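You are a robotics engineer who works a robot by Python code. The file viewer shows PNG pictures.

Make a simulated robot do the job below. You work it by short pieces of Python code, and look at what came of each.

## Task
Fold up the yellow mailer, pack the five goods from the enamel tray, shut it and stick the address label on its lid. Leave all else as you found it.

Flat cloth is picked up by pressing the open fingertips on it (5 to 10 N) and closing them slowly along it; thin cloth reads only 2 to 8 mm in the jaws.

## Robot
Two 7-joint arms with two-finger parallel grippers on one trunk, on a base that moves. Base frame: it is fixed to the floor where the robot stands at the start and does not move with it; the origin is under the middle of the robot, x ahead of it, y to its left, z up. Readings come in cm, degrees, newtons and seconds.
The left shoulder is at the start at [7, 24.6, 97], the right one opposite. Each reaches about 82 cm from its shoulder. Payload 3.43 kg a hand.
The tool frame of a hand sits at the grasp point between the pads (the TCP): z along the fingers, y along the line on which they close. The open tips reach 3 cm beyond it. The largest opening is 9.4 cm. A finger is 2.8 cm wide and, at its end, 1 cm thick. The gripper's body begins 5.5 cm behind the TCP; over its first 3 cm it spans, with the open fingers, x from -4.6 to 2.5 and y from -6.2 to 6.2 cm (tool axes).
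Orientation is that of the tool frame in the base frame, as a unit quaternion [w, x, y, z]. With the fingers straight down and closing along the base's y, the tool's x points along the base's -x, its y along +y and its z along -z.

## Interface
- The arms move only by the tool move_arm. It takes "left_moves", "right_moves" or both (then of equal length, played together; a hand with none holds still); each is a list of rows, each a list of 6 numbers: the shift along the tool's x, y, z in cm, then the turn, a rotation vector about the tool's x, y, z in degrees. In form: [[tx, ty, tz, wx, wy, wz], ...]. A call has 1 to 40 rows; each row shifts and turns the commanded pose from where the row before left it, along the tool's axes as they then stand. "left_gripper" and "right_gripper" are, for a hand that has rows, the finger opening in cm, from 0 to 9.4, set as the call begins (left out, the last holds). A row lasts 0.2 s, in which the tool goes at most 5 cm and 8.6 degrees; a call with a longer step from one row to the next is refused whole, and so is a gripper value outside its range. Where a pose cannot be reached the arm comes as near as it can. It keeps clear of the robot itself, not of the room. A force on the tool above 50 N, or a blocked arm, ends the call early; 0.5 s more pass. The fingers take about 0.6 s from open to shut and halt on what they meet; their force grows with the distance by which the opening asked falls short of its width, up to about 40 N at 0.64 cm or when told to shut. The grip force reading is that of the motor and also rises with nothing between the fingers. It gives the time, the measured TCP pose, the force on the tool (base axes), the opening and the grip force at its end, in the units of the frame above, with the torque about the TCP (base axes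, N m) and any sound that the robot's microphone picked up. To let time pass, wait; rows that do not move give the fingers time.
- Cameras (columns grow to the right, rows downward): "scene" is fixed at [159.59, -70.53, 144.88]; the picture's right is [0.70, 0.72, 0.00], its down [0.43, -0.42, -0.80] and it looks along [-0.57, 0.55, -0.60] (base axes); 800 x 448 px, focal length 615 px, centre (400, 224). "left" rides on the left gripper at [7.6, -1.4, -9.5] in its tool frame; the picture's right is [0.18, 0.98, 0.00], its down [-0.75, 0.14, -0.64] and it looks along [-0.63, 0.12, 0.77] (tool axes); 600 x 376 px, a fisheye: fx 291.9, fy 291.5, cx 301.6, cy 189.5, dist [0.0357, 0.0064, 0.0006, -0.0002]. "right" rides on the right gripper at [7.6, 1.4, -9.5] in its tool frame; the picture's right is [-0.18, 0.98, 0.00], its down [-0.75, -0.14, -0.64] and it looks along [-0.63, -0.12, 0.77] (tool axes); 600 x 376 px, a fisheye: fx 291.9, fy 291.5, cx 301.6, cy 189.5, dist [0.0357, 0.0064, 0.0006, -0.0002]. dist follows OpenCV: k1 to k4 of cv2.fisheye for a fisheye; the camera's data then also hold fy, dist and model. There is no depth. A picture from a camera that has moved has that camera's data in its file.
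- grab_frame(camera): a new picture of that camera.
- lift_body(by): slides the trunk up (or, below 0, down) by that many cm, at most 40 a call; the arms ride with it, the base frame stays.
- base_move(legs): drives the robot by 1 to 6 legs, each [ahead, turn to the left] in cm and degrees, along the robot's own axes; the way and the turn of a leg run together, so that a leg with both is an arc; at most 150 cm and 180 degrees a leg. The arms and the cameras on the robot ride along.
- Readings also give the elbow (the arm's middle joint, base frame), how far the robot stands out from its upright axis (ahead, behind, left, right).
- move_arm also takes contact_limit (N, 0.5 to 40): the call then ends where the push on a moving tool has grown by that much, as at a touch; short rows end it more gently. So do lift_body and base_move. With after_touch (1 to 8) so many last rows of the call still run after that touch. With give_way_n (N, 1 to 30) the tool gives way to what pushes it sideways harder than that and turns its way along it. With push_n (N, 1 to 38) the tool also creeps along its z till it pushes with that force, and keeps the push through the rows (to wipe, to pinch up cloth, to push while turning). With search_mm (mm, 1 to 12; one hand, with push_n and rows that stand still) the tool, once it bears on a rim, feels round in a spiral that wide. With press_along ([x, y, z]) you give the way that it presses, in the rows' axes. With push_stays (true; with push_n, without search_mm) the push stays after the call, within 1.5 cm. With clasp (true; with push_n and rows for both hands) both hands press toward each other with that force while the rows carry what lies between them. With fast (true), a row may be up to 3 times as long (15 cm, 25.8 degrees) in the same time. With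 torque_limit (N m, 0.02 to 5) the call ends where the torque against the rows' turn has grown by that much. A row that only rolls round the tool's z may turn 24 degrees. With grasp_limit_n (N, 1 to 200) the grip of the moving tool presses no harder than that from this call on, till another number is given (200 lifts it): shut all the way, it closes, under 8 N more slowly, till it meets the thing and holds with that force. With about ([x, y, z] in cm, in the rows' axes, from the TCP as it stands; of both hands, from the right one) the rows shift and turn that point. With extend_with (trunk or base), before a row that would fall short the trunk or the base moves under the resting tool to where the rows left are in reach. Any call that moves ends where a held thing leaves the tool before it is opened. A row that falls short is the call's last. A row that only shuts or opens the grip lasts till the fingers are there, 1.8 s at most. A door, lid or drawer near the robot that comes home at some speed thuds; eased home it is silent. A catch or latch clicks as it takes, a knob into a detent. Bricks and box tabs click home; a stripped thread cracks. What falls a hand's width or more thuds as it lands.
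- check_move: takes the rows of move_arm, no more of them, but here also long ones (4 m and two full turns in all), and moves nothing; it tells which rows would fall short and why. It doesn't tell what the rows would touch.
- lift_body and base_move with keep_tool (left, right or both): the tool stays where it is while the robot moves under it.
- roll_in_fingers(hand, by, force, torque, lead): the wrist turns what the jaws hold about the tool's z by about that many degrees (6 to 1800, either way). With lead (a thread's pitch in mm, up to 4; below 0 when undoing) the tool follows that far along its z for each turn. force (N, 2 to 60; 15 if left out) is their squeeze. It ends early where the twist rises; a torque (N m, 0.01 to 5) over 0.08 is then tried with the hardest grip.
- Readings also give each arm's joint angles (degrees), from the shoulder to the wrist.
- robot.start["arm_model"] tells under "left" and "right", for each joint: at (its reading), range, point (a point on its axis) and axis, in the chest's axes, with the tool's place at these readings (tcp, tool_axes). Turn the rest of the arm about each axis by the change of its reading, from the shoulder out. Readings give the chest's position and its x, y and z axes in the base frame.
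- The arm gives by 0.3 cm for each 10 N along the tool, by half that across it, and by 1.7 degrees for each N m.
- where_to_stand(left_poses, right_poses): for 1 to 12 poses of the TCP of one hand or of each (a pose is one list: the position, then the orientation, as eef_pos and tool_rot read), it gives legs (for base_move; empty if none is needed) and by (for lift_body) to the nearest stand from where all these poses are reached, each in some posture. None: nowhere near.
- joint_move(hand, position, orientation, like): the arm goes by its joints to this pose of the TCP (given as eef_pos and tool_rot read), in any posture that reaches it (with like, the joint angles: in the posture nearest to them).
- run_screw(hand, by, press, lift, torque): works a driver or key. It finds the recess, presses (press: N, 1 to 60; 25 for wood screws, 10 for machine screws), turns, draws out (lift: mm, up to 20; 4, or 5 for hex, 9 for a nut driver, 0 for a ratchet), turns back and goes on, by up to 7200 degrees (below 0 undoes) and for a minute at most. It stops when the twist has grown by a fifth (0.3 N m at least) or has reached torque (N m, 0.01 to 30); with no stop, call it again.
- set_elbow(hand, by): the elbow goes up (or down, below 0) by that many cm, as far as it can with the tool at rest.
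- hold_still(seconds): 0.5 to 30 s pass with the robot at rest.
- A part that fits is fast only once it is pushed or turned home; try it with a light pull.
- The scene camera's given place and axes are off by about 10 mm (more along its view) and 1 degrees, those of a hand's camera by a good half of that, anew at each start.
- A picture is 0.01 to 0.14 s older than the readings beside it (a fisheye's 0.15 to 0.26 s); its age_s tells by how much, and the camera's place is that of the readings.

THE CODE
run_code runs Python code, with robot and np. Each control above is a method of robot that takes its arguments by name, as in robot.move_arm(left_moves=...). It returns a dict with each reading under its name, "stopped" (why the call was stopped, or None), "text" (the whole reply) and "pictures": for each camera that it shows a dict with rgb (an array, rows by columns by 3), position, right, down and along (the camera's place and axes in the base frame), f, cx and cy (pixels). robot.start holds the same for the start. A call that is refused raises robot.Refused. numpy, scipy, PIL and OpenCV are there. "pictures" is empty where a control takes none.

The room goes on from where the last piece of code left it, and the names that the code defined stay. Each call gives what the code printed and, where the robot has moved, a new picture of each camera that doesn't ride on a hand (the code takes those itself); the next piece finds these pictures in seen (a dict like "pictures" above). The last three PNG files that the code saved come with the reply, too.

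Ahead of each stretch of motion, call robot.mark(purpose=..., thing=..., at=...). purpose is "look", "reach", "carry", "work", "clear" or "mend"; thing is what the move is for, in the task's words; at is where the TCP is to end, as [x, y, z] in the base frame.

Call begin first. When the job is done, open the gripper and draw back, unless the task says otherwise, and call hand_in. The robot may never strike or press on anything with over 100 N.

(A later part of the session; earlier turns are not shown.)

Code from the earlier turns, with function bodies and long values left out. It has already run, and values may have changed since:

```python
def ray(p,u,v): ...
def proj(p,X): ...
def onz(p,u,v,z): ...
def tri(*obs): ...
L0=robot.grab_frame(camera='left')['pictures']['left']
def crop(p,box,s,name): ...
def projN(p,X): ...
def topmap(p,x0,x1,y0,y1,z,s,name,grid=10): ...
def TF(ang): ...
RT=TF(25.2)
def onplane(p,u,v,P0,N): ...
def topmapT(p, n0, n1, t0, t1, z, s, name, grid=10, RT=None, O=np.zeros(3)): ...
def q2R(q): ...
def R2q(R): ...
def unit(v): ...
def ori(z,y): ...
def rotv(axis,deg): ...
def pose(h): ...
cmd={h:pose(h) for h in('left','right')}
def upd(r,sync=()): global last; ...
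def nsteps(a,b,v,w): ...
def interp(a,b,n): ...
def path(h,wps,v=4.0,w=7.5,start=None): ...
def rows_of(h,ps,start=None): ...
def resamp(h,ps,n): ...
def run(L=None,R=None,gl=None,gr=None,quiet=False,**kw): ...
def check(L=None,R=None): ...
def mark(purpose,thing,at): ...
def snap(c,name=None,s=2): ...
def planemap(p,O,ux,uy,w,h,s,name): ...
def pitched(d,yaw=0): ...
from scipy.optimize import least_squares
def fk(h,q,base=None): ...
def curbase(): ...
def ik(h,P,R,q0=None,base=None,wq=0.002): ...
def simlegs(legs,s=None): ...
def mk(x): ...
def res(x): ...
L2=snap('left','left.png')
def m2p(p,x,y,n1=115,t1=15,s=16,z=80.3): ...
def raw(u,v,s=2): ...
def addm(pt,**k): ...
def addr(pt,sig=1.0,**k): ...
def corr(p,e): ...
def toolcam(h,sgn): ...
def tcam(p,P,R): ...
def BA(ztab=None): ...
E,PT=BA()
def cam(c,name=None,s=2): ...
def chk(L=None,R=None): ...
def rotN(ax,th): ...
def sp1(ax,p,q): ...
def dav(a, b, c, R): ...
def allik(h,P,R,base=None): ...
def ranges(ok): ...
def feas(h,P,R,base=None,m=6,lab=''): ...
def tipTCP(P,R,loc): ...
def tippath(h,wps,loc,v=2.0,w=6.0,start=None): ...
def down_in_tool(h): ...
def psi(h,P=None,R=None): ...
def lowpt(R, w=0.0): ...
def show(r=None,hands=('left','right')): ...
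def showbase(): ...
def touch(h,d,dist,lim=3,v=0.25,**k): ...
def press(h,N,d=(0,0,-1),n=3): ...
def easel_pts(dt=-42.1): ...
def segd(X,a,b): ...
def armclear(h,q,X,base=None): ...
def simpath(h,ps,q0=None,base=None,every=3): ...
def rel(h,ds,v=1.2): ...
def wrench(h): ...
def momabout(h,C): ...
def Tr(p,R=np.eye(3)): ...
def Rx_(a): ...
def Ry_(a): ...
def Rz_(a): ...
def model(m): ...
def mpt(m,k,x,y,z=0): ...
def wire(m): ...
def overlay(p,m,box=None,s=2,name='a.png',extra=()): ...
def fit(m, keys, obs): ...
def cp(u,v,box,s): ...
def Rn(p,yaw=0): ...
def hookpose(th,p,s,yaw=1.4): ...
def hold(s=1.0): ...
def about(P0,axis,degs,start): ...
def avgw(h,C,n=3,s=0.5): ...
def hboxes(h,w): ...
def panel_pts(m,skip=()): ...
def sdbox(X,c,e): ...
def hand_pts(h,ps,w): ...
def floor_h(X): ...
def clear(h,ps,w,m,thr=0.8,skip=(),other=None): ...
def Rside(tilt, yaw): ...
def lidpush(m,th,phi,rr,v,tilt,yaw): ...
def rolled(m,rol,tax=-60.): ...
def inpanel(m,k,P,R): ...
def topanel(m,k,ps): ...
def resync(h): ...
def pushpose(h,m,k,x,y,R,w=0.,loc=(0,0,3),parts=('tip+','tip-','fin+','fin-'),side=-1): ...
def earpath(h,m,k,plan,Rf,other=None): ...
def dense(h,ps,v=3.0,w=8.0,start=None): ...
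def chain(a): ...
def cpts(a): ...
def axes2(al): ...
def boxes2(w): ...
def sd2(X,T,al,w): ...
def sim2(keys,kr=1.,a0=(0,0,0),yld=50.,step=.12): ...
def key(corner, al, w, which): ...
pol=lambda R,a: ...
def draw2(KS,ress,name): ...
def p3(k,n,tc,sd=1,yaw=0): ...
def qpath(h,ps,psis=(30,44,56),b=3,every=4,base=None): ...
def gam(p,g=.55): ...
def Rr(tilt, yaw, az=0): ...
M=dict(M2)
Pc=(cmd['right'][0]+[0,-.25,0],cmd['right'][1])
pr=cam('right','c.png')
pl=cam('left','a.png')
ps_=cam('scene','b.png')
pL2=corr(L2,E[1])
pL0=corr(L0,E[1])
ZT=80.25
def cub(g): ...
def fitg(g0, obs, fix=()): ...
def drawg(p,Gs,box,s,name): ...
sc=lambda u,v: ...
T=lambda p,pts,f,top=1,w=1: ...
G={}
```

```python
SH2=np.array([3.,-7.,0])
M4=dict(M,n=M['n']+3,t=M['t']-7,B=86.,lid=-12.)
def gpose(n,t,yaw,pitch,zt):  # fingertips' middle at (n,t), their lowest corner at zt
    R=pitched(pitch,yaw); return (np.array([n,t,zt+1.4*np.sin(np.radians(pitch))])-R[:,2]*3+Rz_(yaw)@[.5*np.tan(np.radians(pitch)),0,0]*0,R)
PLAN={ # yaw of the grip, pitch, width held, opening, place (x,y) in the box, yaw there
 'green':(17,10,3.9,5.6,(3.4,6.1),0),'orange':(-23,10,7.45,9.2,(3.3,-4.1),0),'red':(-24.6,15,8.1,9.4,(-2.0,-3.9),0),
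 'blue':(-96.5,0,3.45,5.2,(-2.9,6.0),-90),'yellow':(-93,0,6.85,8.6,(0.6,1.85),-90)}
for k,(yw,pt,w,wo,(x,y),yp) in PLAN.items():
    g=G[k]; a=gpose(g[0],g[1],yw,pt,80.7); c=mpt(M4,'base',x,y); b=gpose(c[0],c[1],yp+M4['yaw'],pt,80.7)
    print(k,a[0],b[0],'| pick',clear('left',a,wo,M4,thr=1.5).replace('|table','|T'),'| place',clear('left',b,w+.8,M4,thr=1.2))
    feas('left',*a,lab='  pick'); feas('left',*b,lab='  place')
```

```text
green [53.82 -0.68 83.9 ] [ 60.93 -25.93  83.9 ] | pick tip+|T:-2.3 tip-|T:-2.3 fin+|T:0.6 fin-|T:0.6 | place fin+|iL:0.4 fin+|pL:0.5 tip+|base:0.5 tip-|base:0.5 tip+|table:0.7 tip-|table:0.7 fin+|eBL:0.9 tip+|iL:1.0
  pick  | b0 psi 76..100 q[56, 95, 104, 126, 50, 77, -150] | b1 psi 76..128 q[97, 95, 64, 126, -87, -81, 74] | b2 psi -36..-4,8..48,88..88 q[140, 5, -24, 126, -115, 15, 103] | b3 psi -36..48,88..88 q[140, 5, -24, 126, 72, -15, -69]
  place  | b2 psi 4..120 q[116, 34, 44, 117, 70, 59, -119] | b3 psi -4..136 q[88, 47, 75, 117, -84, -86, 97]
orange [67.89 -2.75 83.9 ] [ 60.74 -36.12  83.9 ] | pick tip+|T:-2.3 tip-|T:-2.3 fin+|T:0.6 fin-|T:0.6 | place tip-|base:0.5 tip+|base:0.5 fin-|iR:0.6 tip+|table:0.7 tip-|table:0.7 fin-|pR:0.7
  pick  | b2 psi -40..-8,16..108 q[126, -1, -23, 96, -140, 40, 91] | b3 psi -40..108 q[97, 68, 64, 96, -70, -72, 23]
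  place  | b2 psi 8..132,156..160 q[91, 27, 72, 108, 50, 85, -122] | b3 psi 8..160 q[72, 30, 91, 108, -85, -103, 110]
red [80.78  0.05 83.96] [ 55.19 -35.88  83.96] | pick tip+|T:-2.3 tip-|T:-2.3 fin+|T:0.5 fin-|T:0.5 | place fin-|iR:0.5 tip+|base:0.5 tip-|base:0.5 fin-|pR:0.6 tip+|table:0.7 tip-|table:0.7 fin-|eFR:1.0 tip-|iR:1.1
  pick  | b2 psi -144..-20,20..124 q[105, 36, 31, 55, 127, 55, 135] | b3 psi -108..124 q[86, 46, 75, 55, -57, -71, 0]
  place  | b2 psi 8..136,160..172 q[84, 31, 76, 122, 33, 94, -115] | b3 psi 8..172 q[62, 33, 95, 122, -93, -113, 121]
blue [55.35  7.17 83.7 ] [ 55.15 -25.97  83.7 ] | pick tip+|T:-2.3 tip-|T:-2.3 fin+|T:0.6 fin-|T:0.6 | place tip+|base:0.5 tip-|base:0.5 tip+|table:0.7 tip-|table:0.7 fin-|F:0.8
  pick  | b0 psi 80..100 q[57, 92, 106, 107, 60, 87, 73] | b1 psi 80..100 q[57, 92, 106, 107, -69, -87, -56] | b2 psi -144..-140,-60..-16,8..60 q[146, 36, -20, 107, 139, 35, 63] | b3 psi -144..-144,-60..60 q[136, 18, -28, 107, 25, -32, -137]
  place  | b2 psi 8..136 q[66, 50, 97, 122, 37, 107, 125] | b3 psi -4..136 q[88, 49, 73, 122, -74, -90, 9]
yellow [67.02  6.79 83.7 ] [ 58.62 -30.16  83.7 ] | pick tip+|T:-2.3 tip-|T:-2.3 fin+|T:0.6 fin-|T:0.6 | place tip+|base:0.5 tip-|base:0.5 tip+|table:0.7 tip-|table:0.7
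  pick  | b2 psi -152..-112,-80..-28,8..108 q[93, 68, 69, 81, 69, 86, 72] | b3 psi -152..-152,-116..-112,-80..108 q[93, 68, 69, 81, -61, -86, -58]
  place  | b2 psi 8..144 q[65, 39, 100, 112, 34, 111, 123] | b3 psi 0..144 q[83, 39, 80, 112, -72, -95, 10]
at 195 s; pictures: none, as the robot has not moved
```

```python
La=(np.array([54.85,-14.02,84.3]),pitched(0)); Ra=(np.array([54.8,-36.08,84.35]),pitched(0))
Ls=path('left',[(La[0]+SH2*.15+[0,0,.1],La[1]),(La[0]+SH2+[0,0,-.1],La[1])],v=2.2)
Rs=path('right',[(Ra[0]+SH2*.15+[0,0,.1],Ra[1]),(Ra[0]+SH2+[0,0,-.1],Ra[1])],v=2.2)
mark('carry','mailer',Ls[-1][0])
r=run(L=Ls,R=Rs)
M=dict(M4)
PLAN['green']=(17,6,3.9,5.6,(3.3,6.1),0)
g=G['green']; a=gpose(g[0],g[1],17,6,80.7); pre=(a[0]-a[1][:,2]*5,a[1])
Ls=[cmd['left']]+path('left',[(cmd['left'][0]+[0,0,7.3],None,3.7),((56.5,-15,92.5),pitched(2,5)),((54,-4,91.5),pitched(5,14)),pre],v=4)
Rs=[cmd['right']]+path('right',[(cmd['right'][0]+[0,0,7.3],None,3.7),((56.5,-47,94),pitched(0)),((55,-54,96),pitched(0))],v=3)
Rs+=[Rs[-1]]*(len(Ls)-len(Rs))
print(len(Ls),len(Rs),chk(Ls,Rs))
for ps in Ls[3:]: print(ps[0],clear('left',ps,5.6,M,thr=1.))
mark('reach','green soap',pre[0])
if not r['stopped']: r=run(L=Ls,R=Rs,gl=5.6,gr=3.4)
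pl=cam('left','a.png'); ps_=cam('scene','b.png'); pr=cam('right','c.png')
sb=(170,0,540,270)
drawg(pl,G.values(),None,2,'a.png'); overlay(ps_,M,sb,4,'b.png'); overlay(pr,M,None,2,'c.png')
```

```text
t=196.8 stopped: 
  left p [ 57.74 -21.09  84.27] z [ 0.  0. -1.] y [0. 1. 0.] F [ 1.33 -1.18 -0.4 ] M [0.05 0.23 0.17] w 1.25 g 39.9 err [-0.11 -0.07  0.07] q [139, 8, 13, 119, -29, -29, 44]
  right p [ 57.66 -42.96  84.34] z [ 0. -0. -1.] y [-0.  1. -0.] F [-2.42  0.03  5.3 ] M [0.05 0.05 0.16] w 1.27 g 40.0 err [-0.14  0.12  0.09] q [124, 4, 41, 108, -46, -49, 88]
10 10 every row is in reach
[ 57.17 -18.01  92.  ] 
[ 56.5 -15.   92.5] 
[ 55.67 -11.33  92.17] 
[54.83 -7.67 91.83] 
[54.  -4.  91.5] 
[53.76 -2.39 90.15] 
[53.52 -0.77 88.8 ] 
t=200.5 stopped: 
  left p [53.69 -0.66 88.82] z [ 0.1   0.02 -0.99] y [-0.29  0.96 -0.01] F [-0.45  0.21 -0.3 ] M [-0.02 -0.    0.02] w 5.57 g 0.1 err [0.17 0.11 0.02] q [161, 29, -20, 127, -37, -28, 33]
  right p [ 54.97 -53.97  95.86] z [ 0.  0. -1.] y [-0.  1.  0.] F [-0.49 -0.1  -0.7 ] M [-0.03  0.03  0.02] w 3.35 g 0.1 err [-0.03  0.03 -0.14] q [146, 30, 38, 128, -39, -63, 82]
at 200 s; pictures: scene, a.png, b.png, c.png
```

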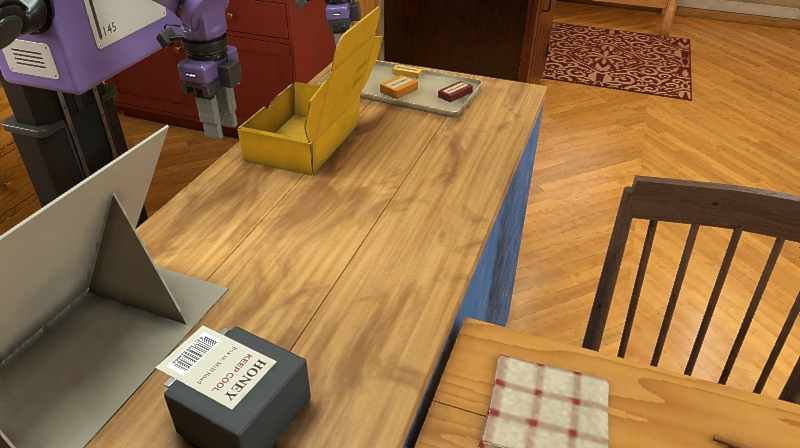

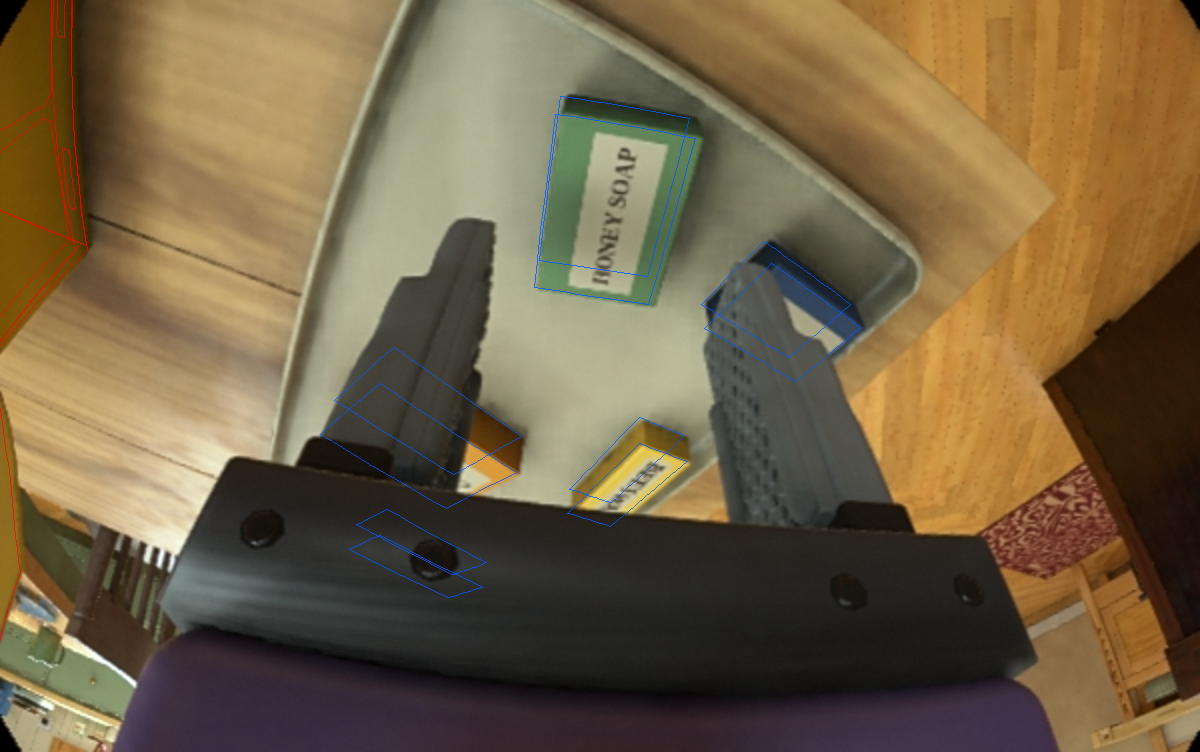

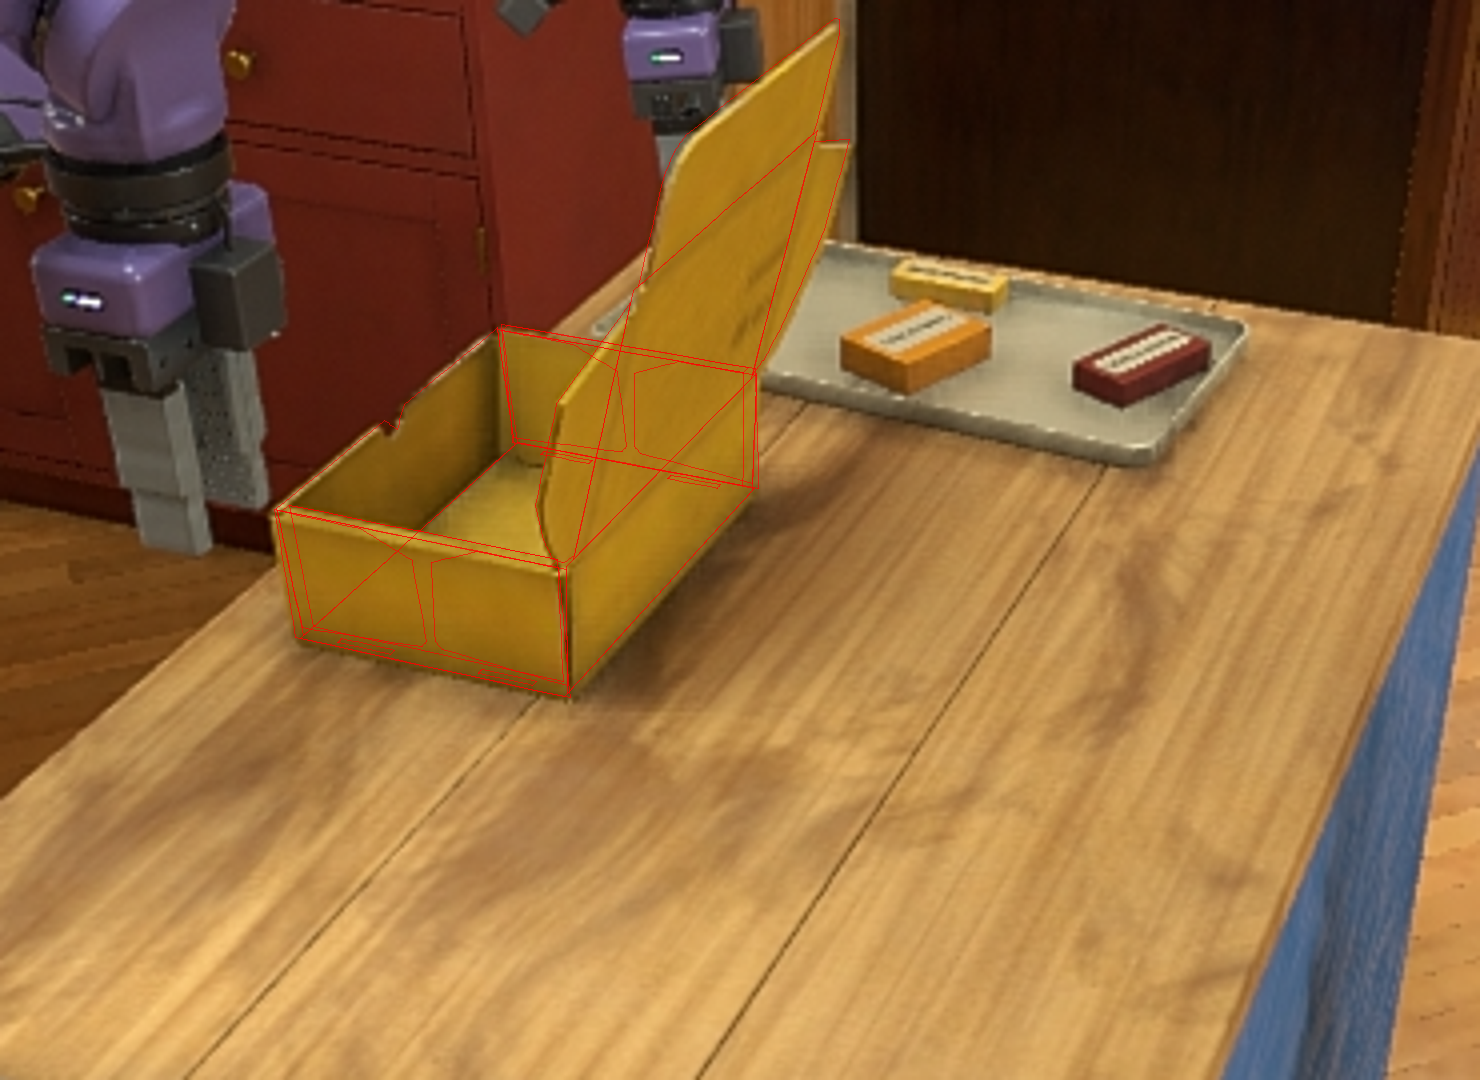

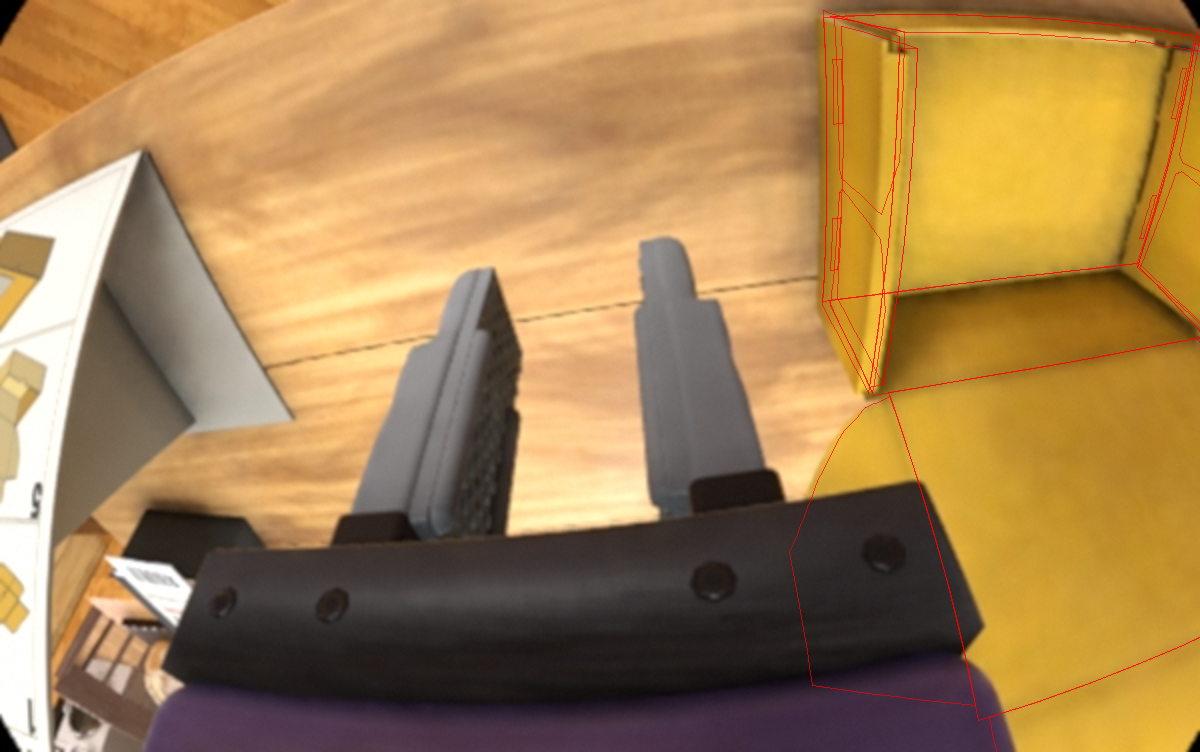

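```python
pr=cam('right','c.png'); ps_=cam('scene','b.png')
crop(pr,(400,0,600,200),6,'c.png'); crop(ps_,(270,70,340,140),14,'b.png')
overlay(pr,M,(400,0,600,200),6,'a.png')
```

```text
at 200 s; pictures: c.png, b.png, a.png
```

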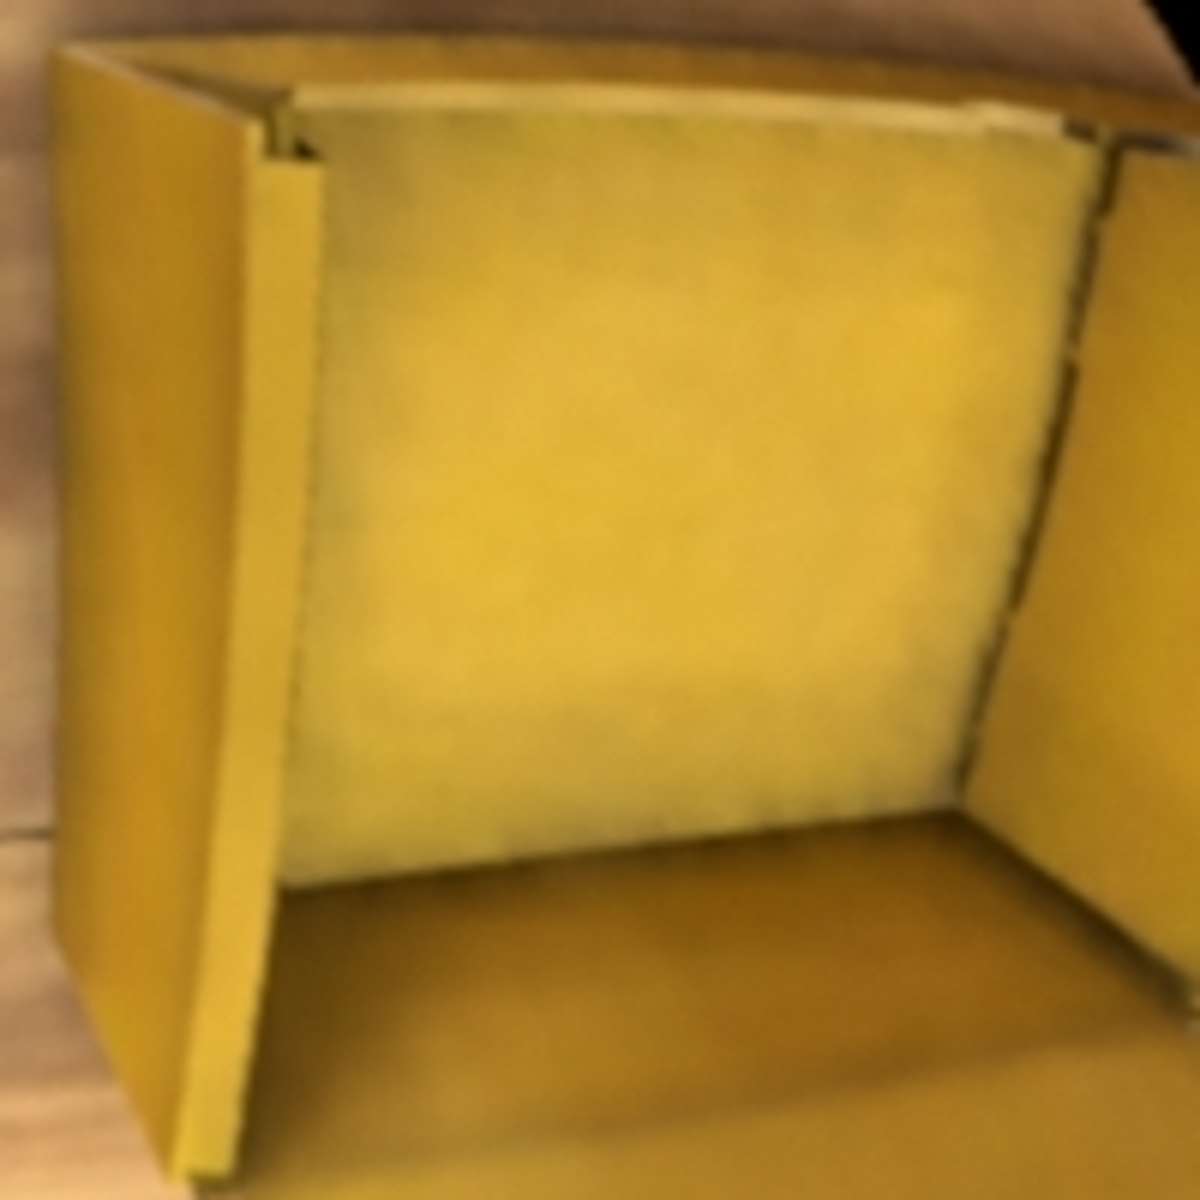

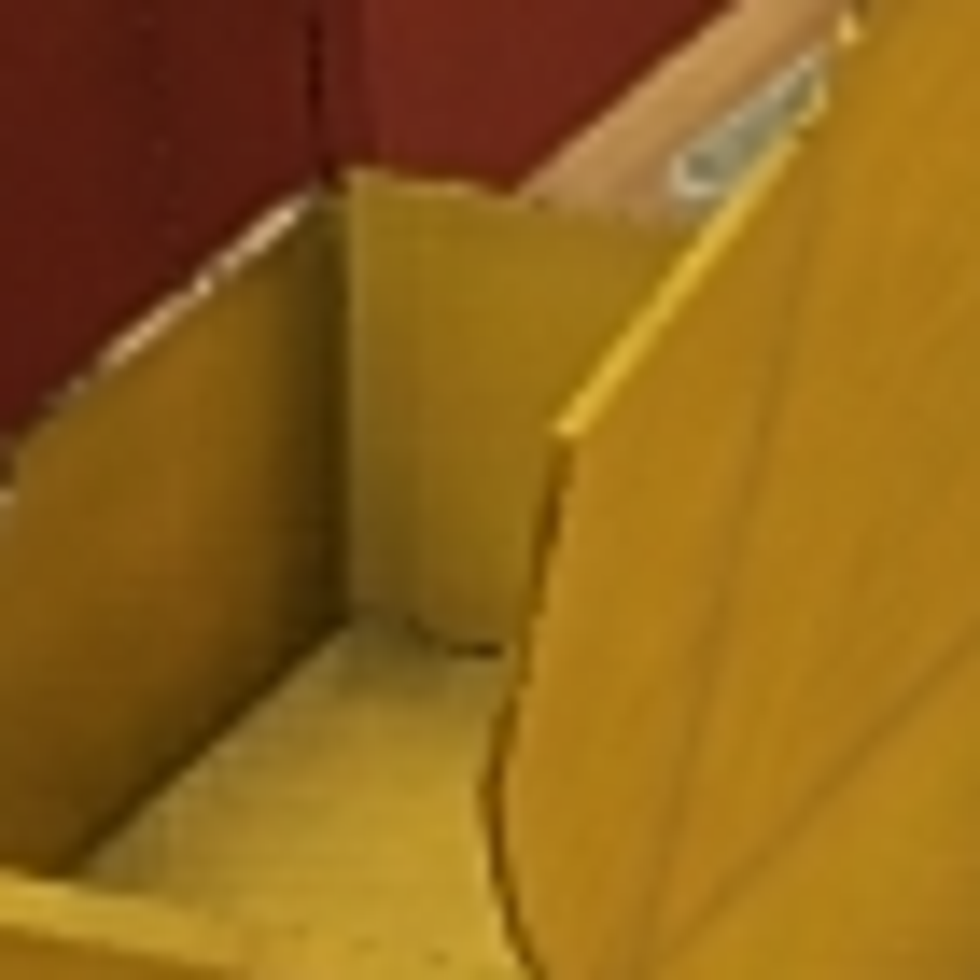

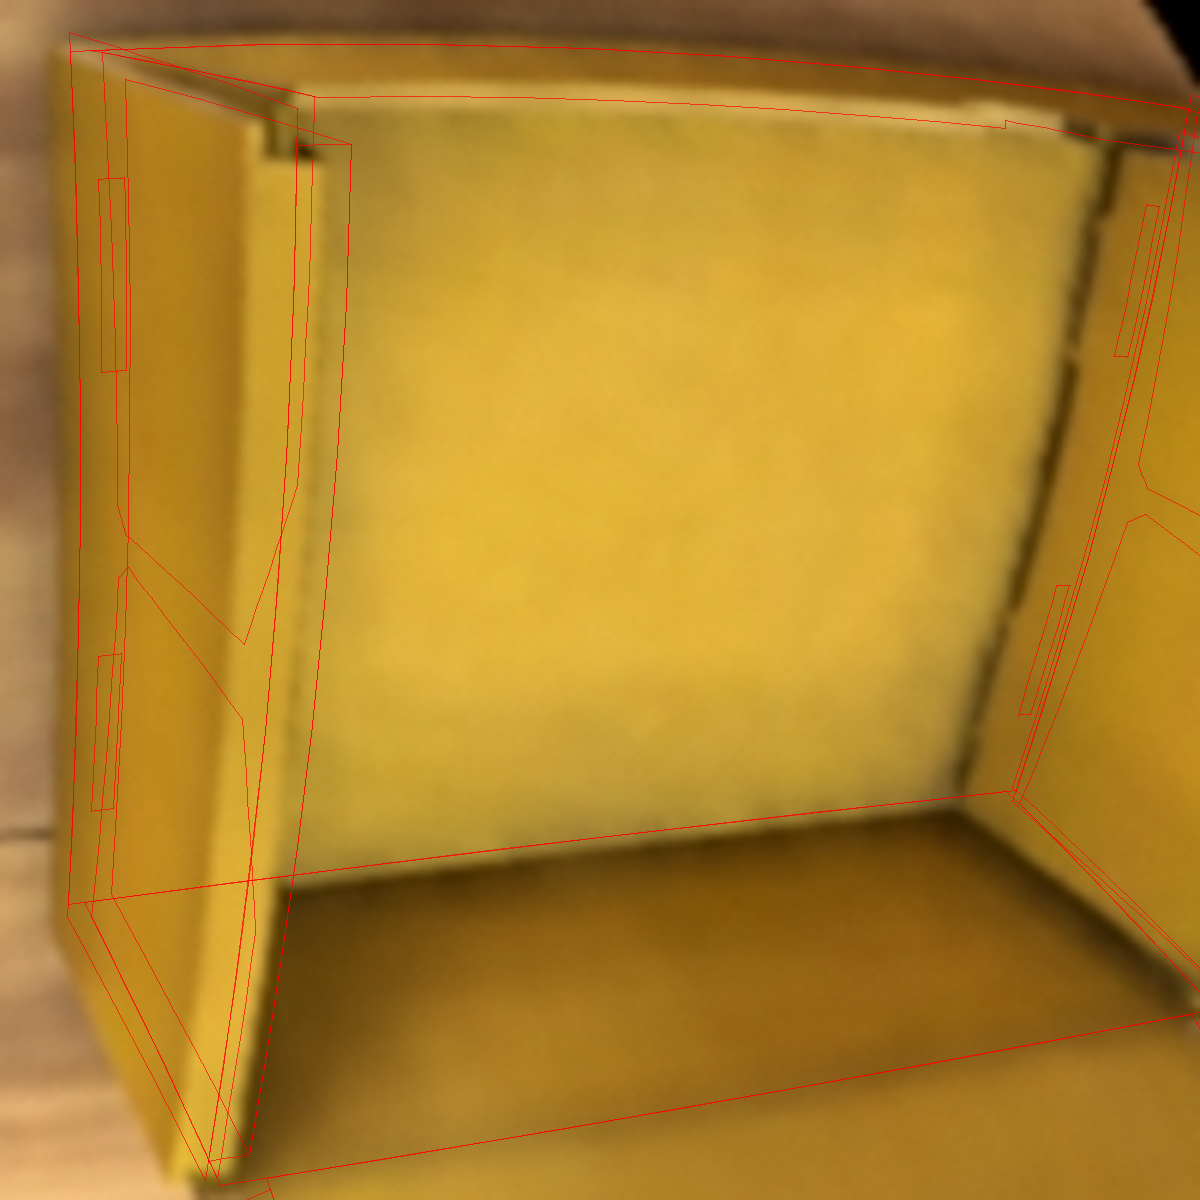

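```python
Pw=(np.array([57.6,-21.5,92.2]),pitched(0))
Ls=path('left',[((54.5,-5,91.8),pitched(4,13)),Pw],v=4.2)
print(chk(Ls))
mark('mend','left inner flap of the mailer',Pw[0])
r=run(L=Ls)
hold(.5)
pl=cam('left','a.png'); pr=cam('right','c.png')
overlay(gam(pl,.7),M,None,2,'a.png'); crop(gam(pl),(0,0,200,200),6,'b.png'); crop(gam(pl),(230,0,400,200),6,'c.png')
```

```text
every row is in reach
t=202.3 stopped: 
  left p [ 57.78 -21.21  92.28] z [-0.  0. -1.] y [0. 1. 0.] F [ 0.   0.  -0.5] M [-0.   -0.03 -0.02] w 5.57 g 0.0 err [0.18 0.29 0.08] q [152, 13, 16, 122, -21, -43, 44]
  right p [ 55.01 -53.96  95.84] z [ 0.  0. -1.] y [-0.  1.  0.] F [-0.63  0.07 -0.6 ] M [-0.01  0.   -0.02] w 3.35 g 0.0 err [ 0.01  0.04 -0.16] q [146, 30, 38, 128, -39, -63, 82]
at 203 s; pictures: scene, a.png, b.png, c.png
```

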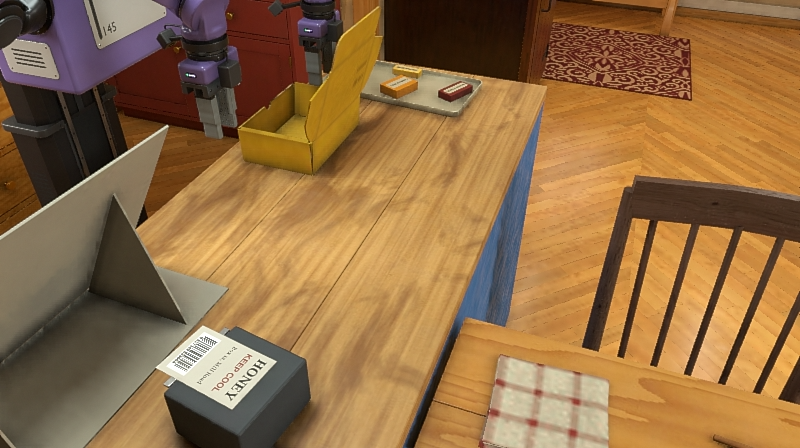

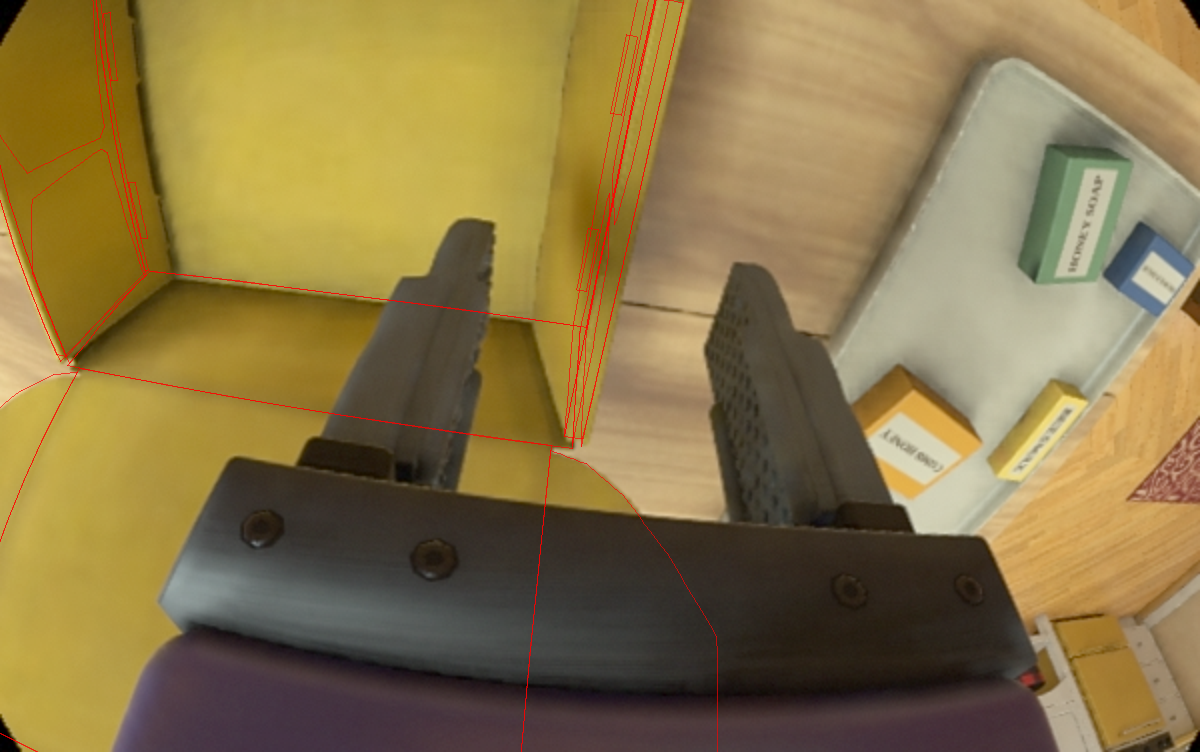

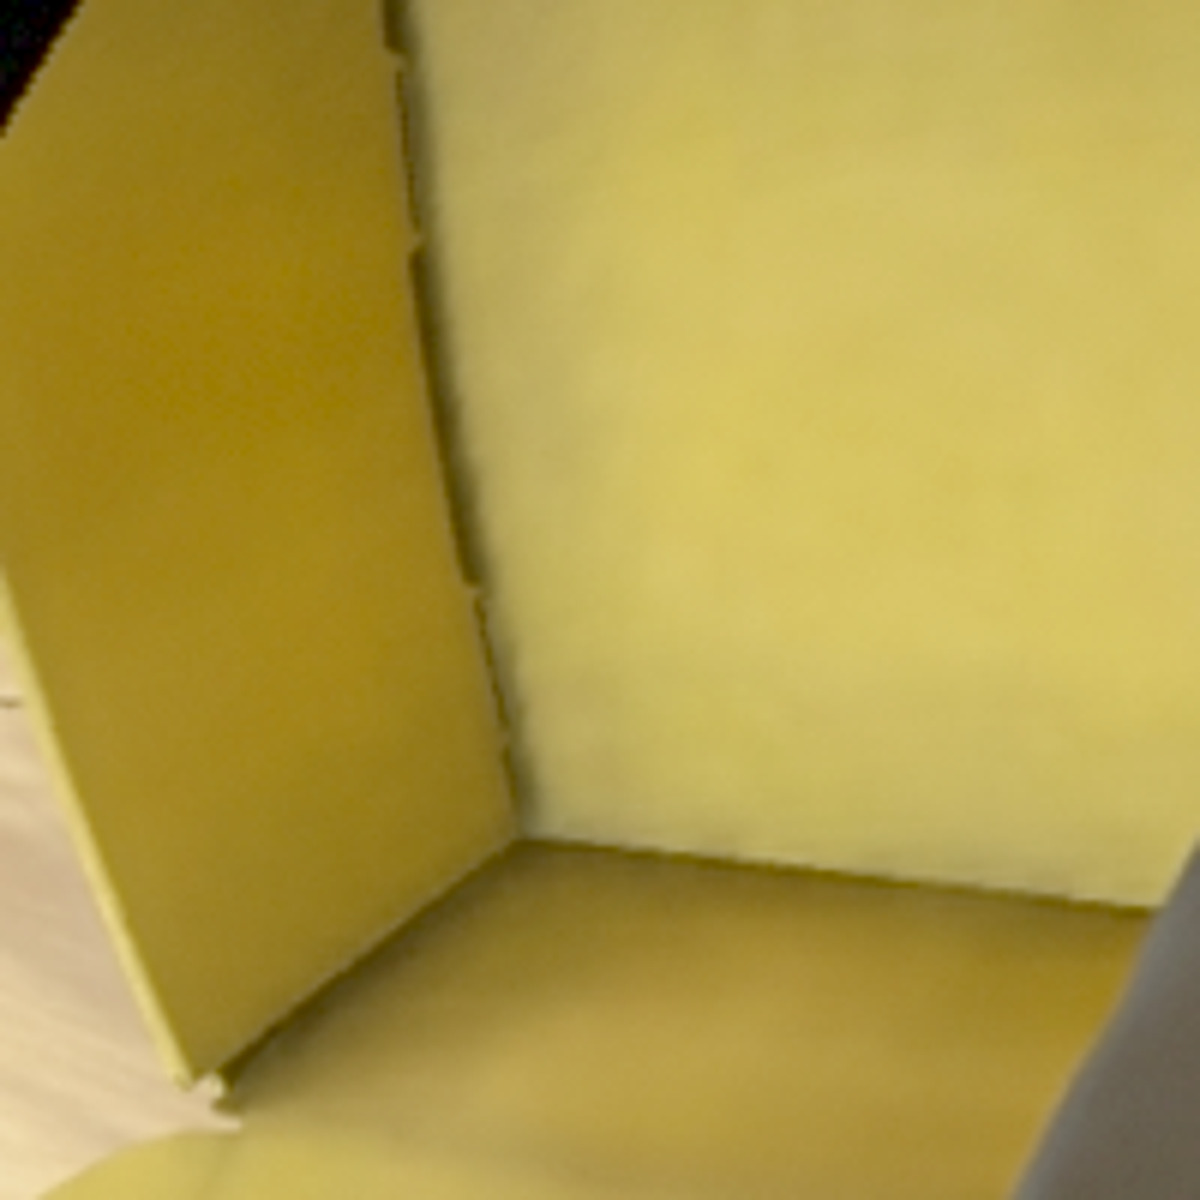

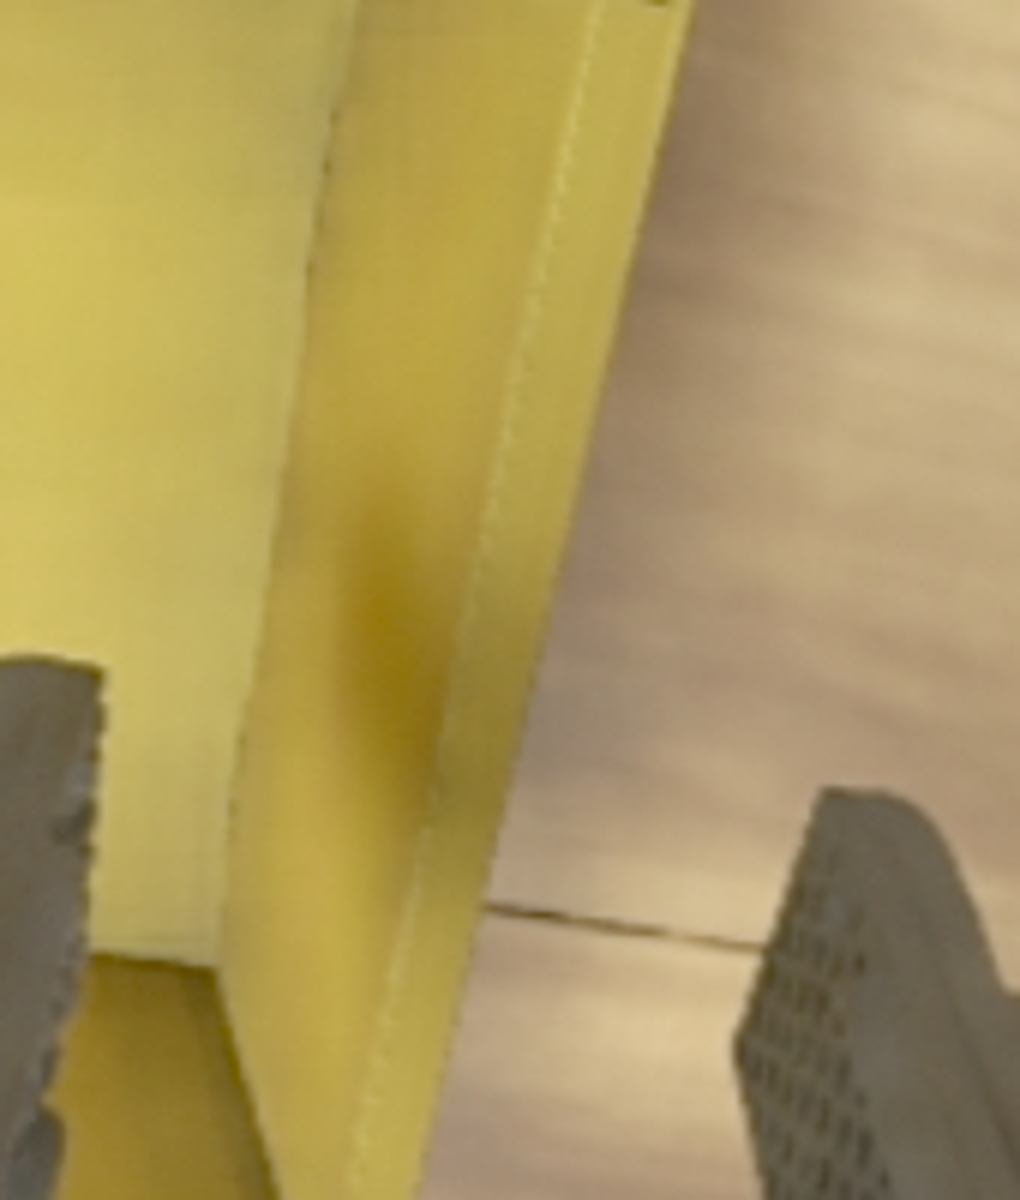

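```python
bxl=(230,0,400,200)
for nm,uv,z in (('L spine in',(590,50),87.3),('L spine in',(360,1150),87.3),('L wall out',(690,20),87.25),('L wall out',(430,1150),87.25),('L foot',(325,180),80.8),('L foot',(218,960),80.9)):
    print(nm,onz(pl,*cp(*uv,bxl,6),z)@RT)
for nm,uv,z in (('R foot',(400,100),80.8),('R foot',(520,835),80.9),('R spine',(185,1080),87.3),('R spine',(0,570),87.3)): print(nm,onz(pl,*cp(*uv,(0,0,200,200),6),z)@RT)
for nm,uv,z in (('R spine in',(322,162),87.3),('R wall out',(246,160),87.25),('R spine in',(235,1170),87.3),('R wall out',(172,1175),87.25)): print(nm,onz(pr,*cp(*uv,(400,0,600,200),6),z)@RT)
tcL,tcR=-20.7,-43.35; W3=5.6; nC=57.8
def both(u,h,al=-8): k=key((u,h),al,W3,'in'); return p3(k,nC,tcL,1),p3(k,nC,tcR,-1)
mm=dict(M,iL=70,iR=70,sL=88,sR=88)
for u,h,al in ((-3.4,8.6,0),(-3.4,6,-2),(-3.4,3.5,-5),(-3.3,1.7,-8),(-.7,1.7,-8)):
    a,b=both(u,h,al); print(u,h,a[0],b[0],clear('left',a,W3,mm,thr=.9,other=('right',b,W3)),'|',clear('right',b,W3,mm,thr=.9))
```

```text
L spine in [ 51.45 -21.17  87.3 ]
L spine in [ 62.63 -21.23  87.3 ]
L wall out [ 51.05 -20.46  87.25]
L wall out [ 62.54 -20.48  87.25]
L foot [ 53.89 -23.21  80.8 ]
L foot [ 64.84 -23.19  80.9 ]
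R foot [ 53.44 -40.78  80.8 ]
R foot [ 64.94 -40.94  80.9 ]
R spine [ 65.22 -43.11  87.3 ]
R spine [ 57.44 -42.96  87.3 ]
R spine in [ 51.01 -42.97  87.3 ]
R wall out [ 50.97 -43.84  87.25]
R spine in [ 65.24 -42.93  87.3 ]
R wall out [ 65.18 -43.93  87.25]
-3.4 8.6 [ 57.8 -21.3  91.7] [ 57.8  -42.75  91.7 ]  | 
-3.4 6 [ 57.8  -21.41  89.2 ] [ 57.8  -42.64  89.2 ]  | 
-3.4 3.5 [ 57.8  -21.57  86.83] [ 57.8  -42.48  86.83]  | 
-3.3 1.7 [ 57.8  -21.64  85.16] [ 57.8  -42.41  85.16] tip-|iL:0.4 | tip+|iR:0.4
-0.7 1.7 [ 57.8  -19.04  85.16] [ 57.8  -45.01  85.16] fin-|iL:-0.5 tip-|iL:-0.3 tip-|eBL:0.4 tip-|eFL:0.4 fin-|eBL:0.6 fin-|eFL:0.6 fin-|pL:0.7 tip-|sL:0.7 | fin+|iR:-0.5 tip+|iR:-0.3 tip+|eFR:0.3 tip+|eBR:0.4 fin+|eFR:0.5 fin+|eBR:0.5 fin+|pR:0.7 tip+|sR:0.7
at 203 s; pictures: none, as the robot has not moved
```

```python
ks=[both(-3.4,8.6,0),both(-3.4,3.5,-5),both(-3.3,1.7,-8)]
Rs=path('right',[((56.5,-47,94.5),None),ks[0][1]],v=3.6); n0=len(Rs)
Ls=[cmd['left']]*(n0-1)+[ks[0][0]]
Rs+=path('right',[k[1] for k in ks[1:]],v=2,start=ks[0][1]); Ls+=path('left',[k[0] for k in ks[1:]],v=2,start=ks[0][0])
print(len(Ls),len(Rs),chk(Ls,Rs))
mark('mend','inner flaps of the mailer',ks[-1][0][0])
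r=run(L=Ls,R=Rs,gr=W3,quiet=True)
if not r['stopped']:
    a,b=both(-1.6,1.7); c,d=both(-.25,1.7)
    r=run(L=path('left',[(*a,.5),(*c,.25)])+[c]*2,R=path('right',[(*b,.5),(*d,.25)])+[d]*2,contact_limit=26)
pl=cam('left','a.png'); pr=cam('right','c.png')
crop(gam(pl),(100,0,400,270),4,'a.png'); crop(gam(pr),(200,0,500,270),4,'c.png')
```

```text
9 9 every row is in reach
t=207.8 stopped: 
  left p [ 57.8  -18.86  85.19] z [-0.    0.12 -0.99] y [-0.    0.99  0.12] F [-0.72 -9.05 -0.7 ] M [-0.33  0.05 -0.02] w 5.69 g 5.5 err [ 0.   -0.26  0.03] q [141, 3, 11, 120, -29, -32, 48]
  right p [ 57.85 -45.05  85.34] z [ 0.   -0.12 -0.99] y [ 0.    0.99 -0.12] F [-0.76 11.08  0.5 ] M [0.34 0.01 0.02] w 5.7 g 5.3 err [0.05 0.41 0.18] q [126, 1, 40, 107, -42, -55, 90]
at 208 s; pictures: scene, a.png, c.png
```

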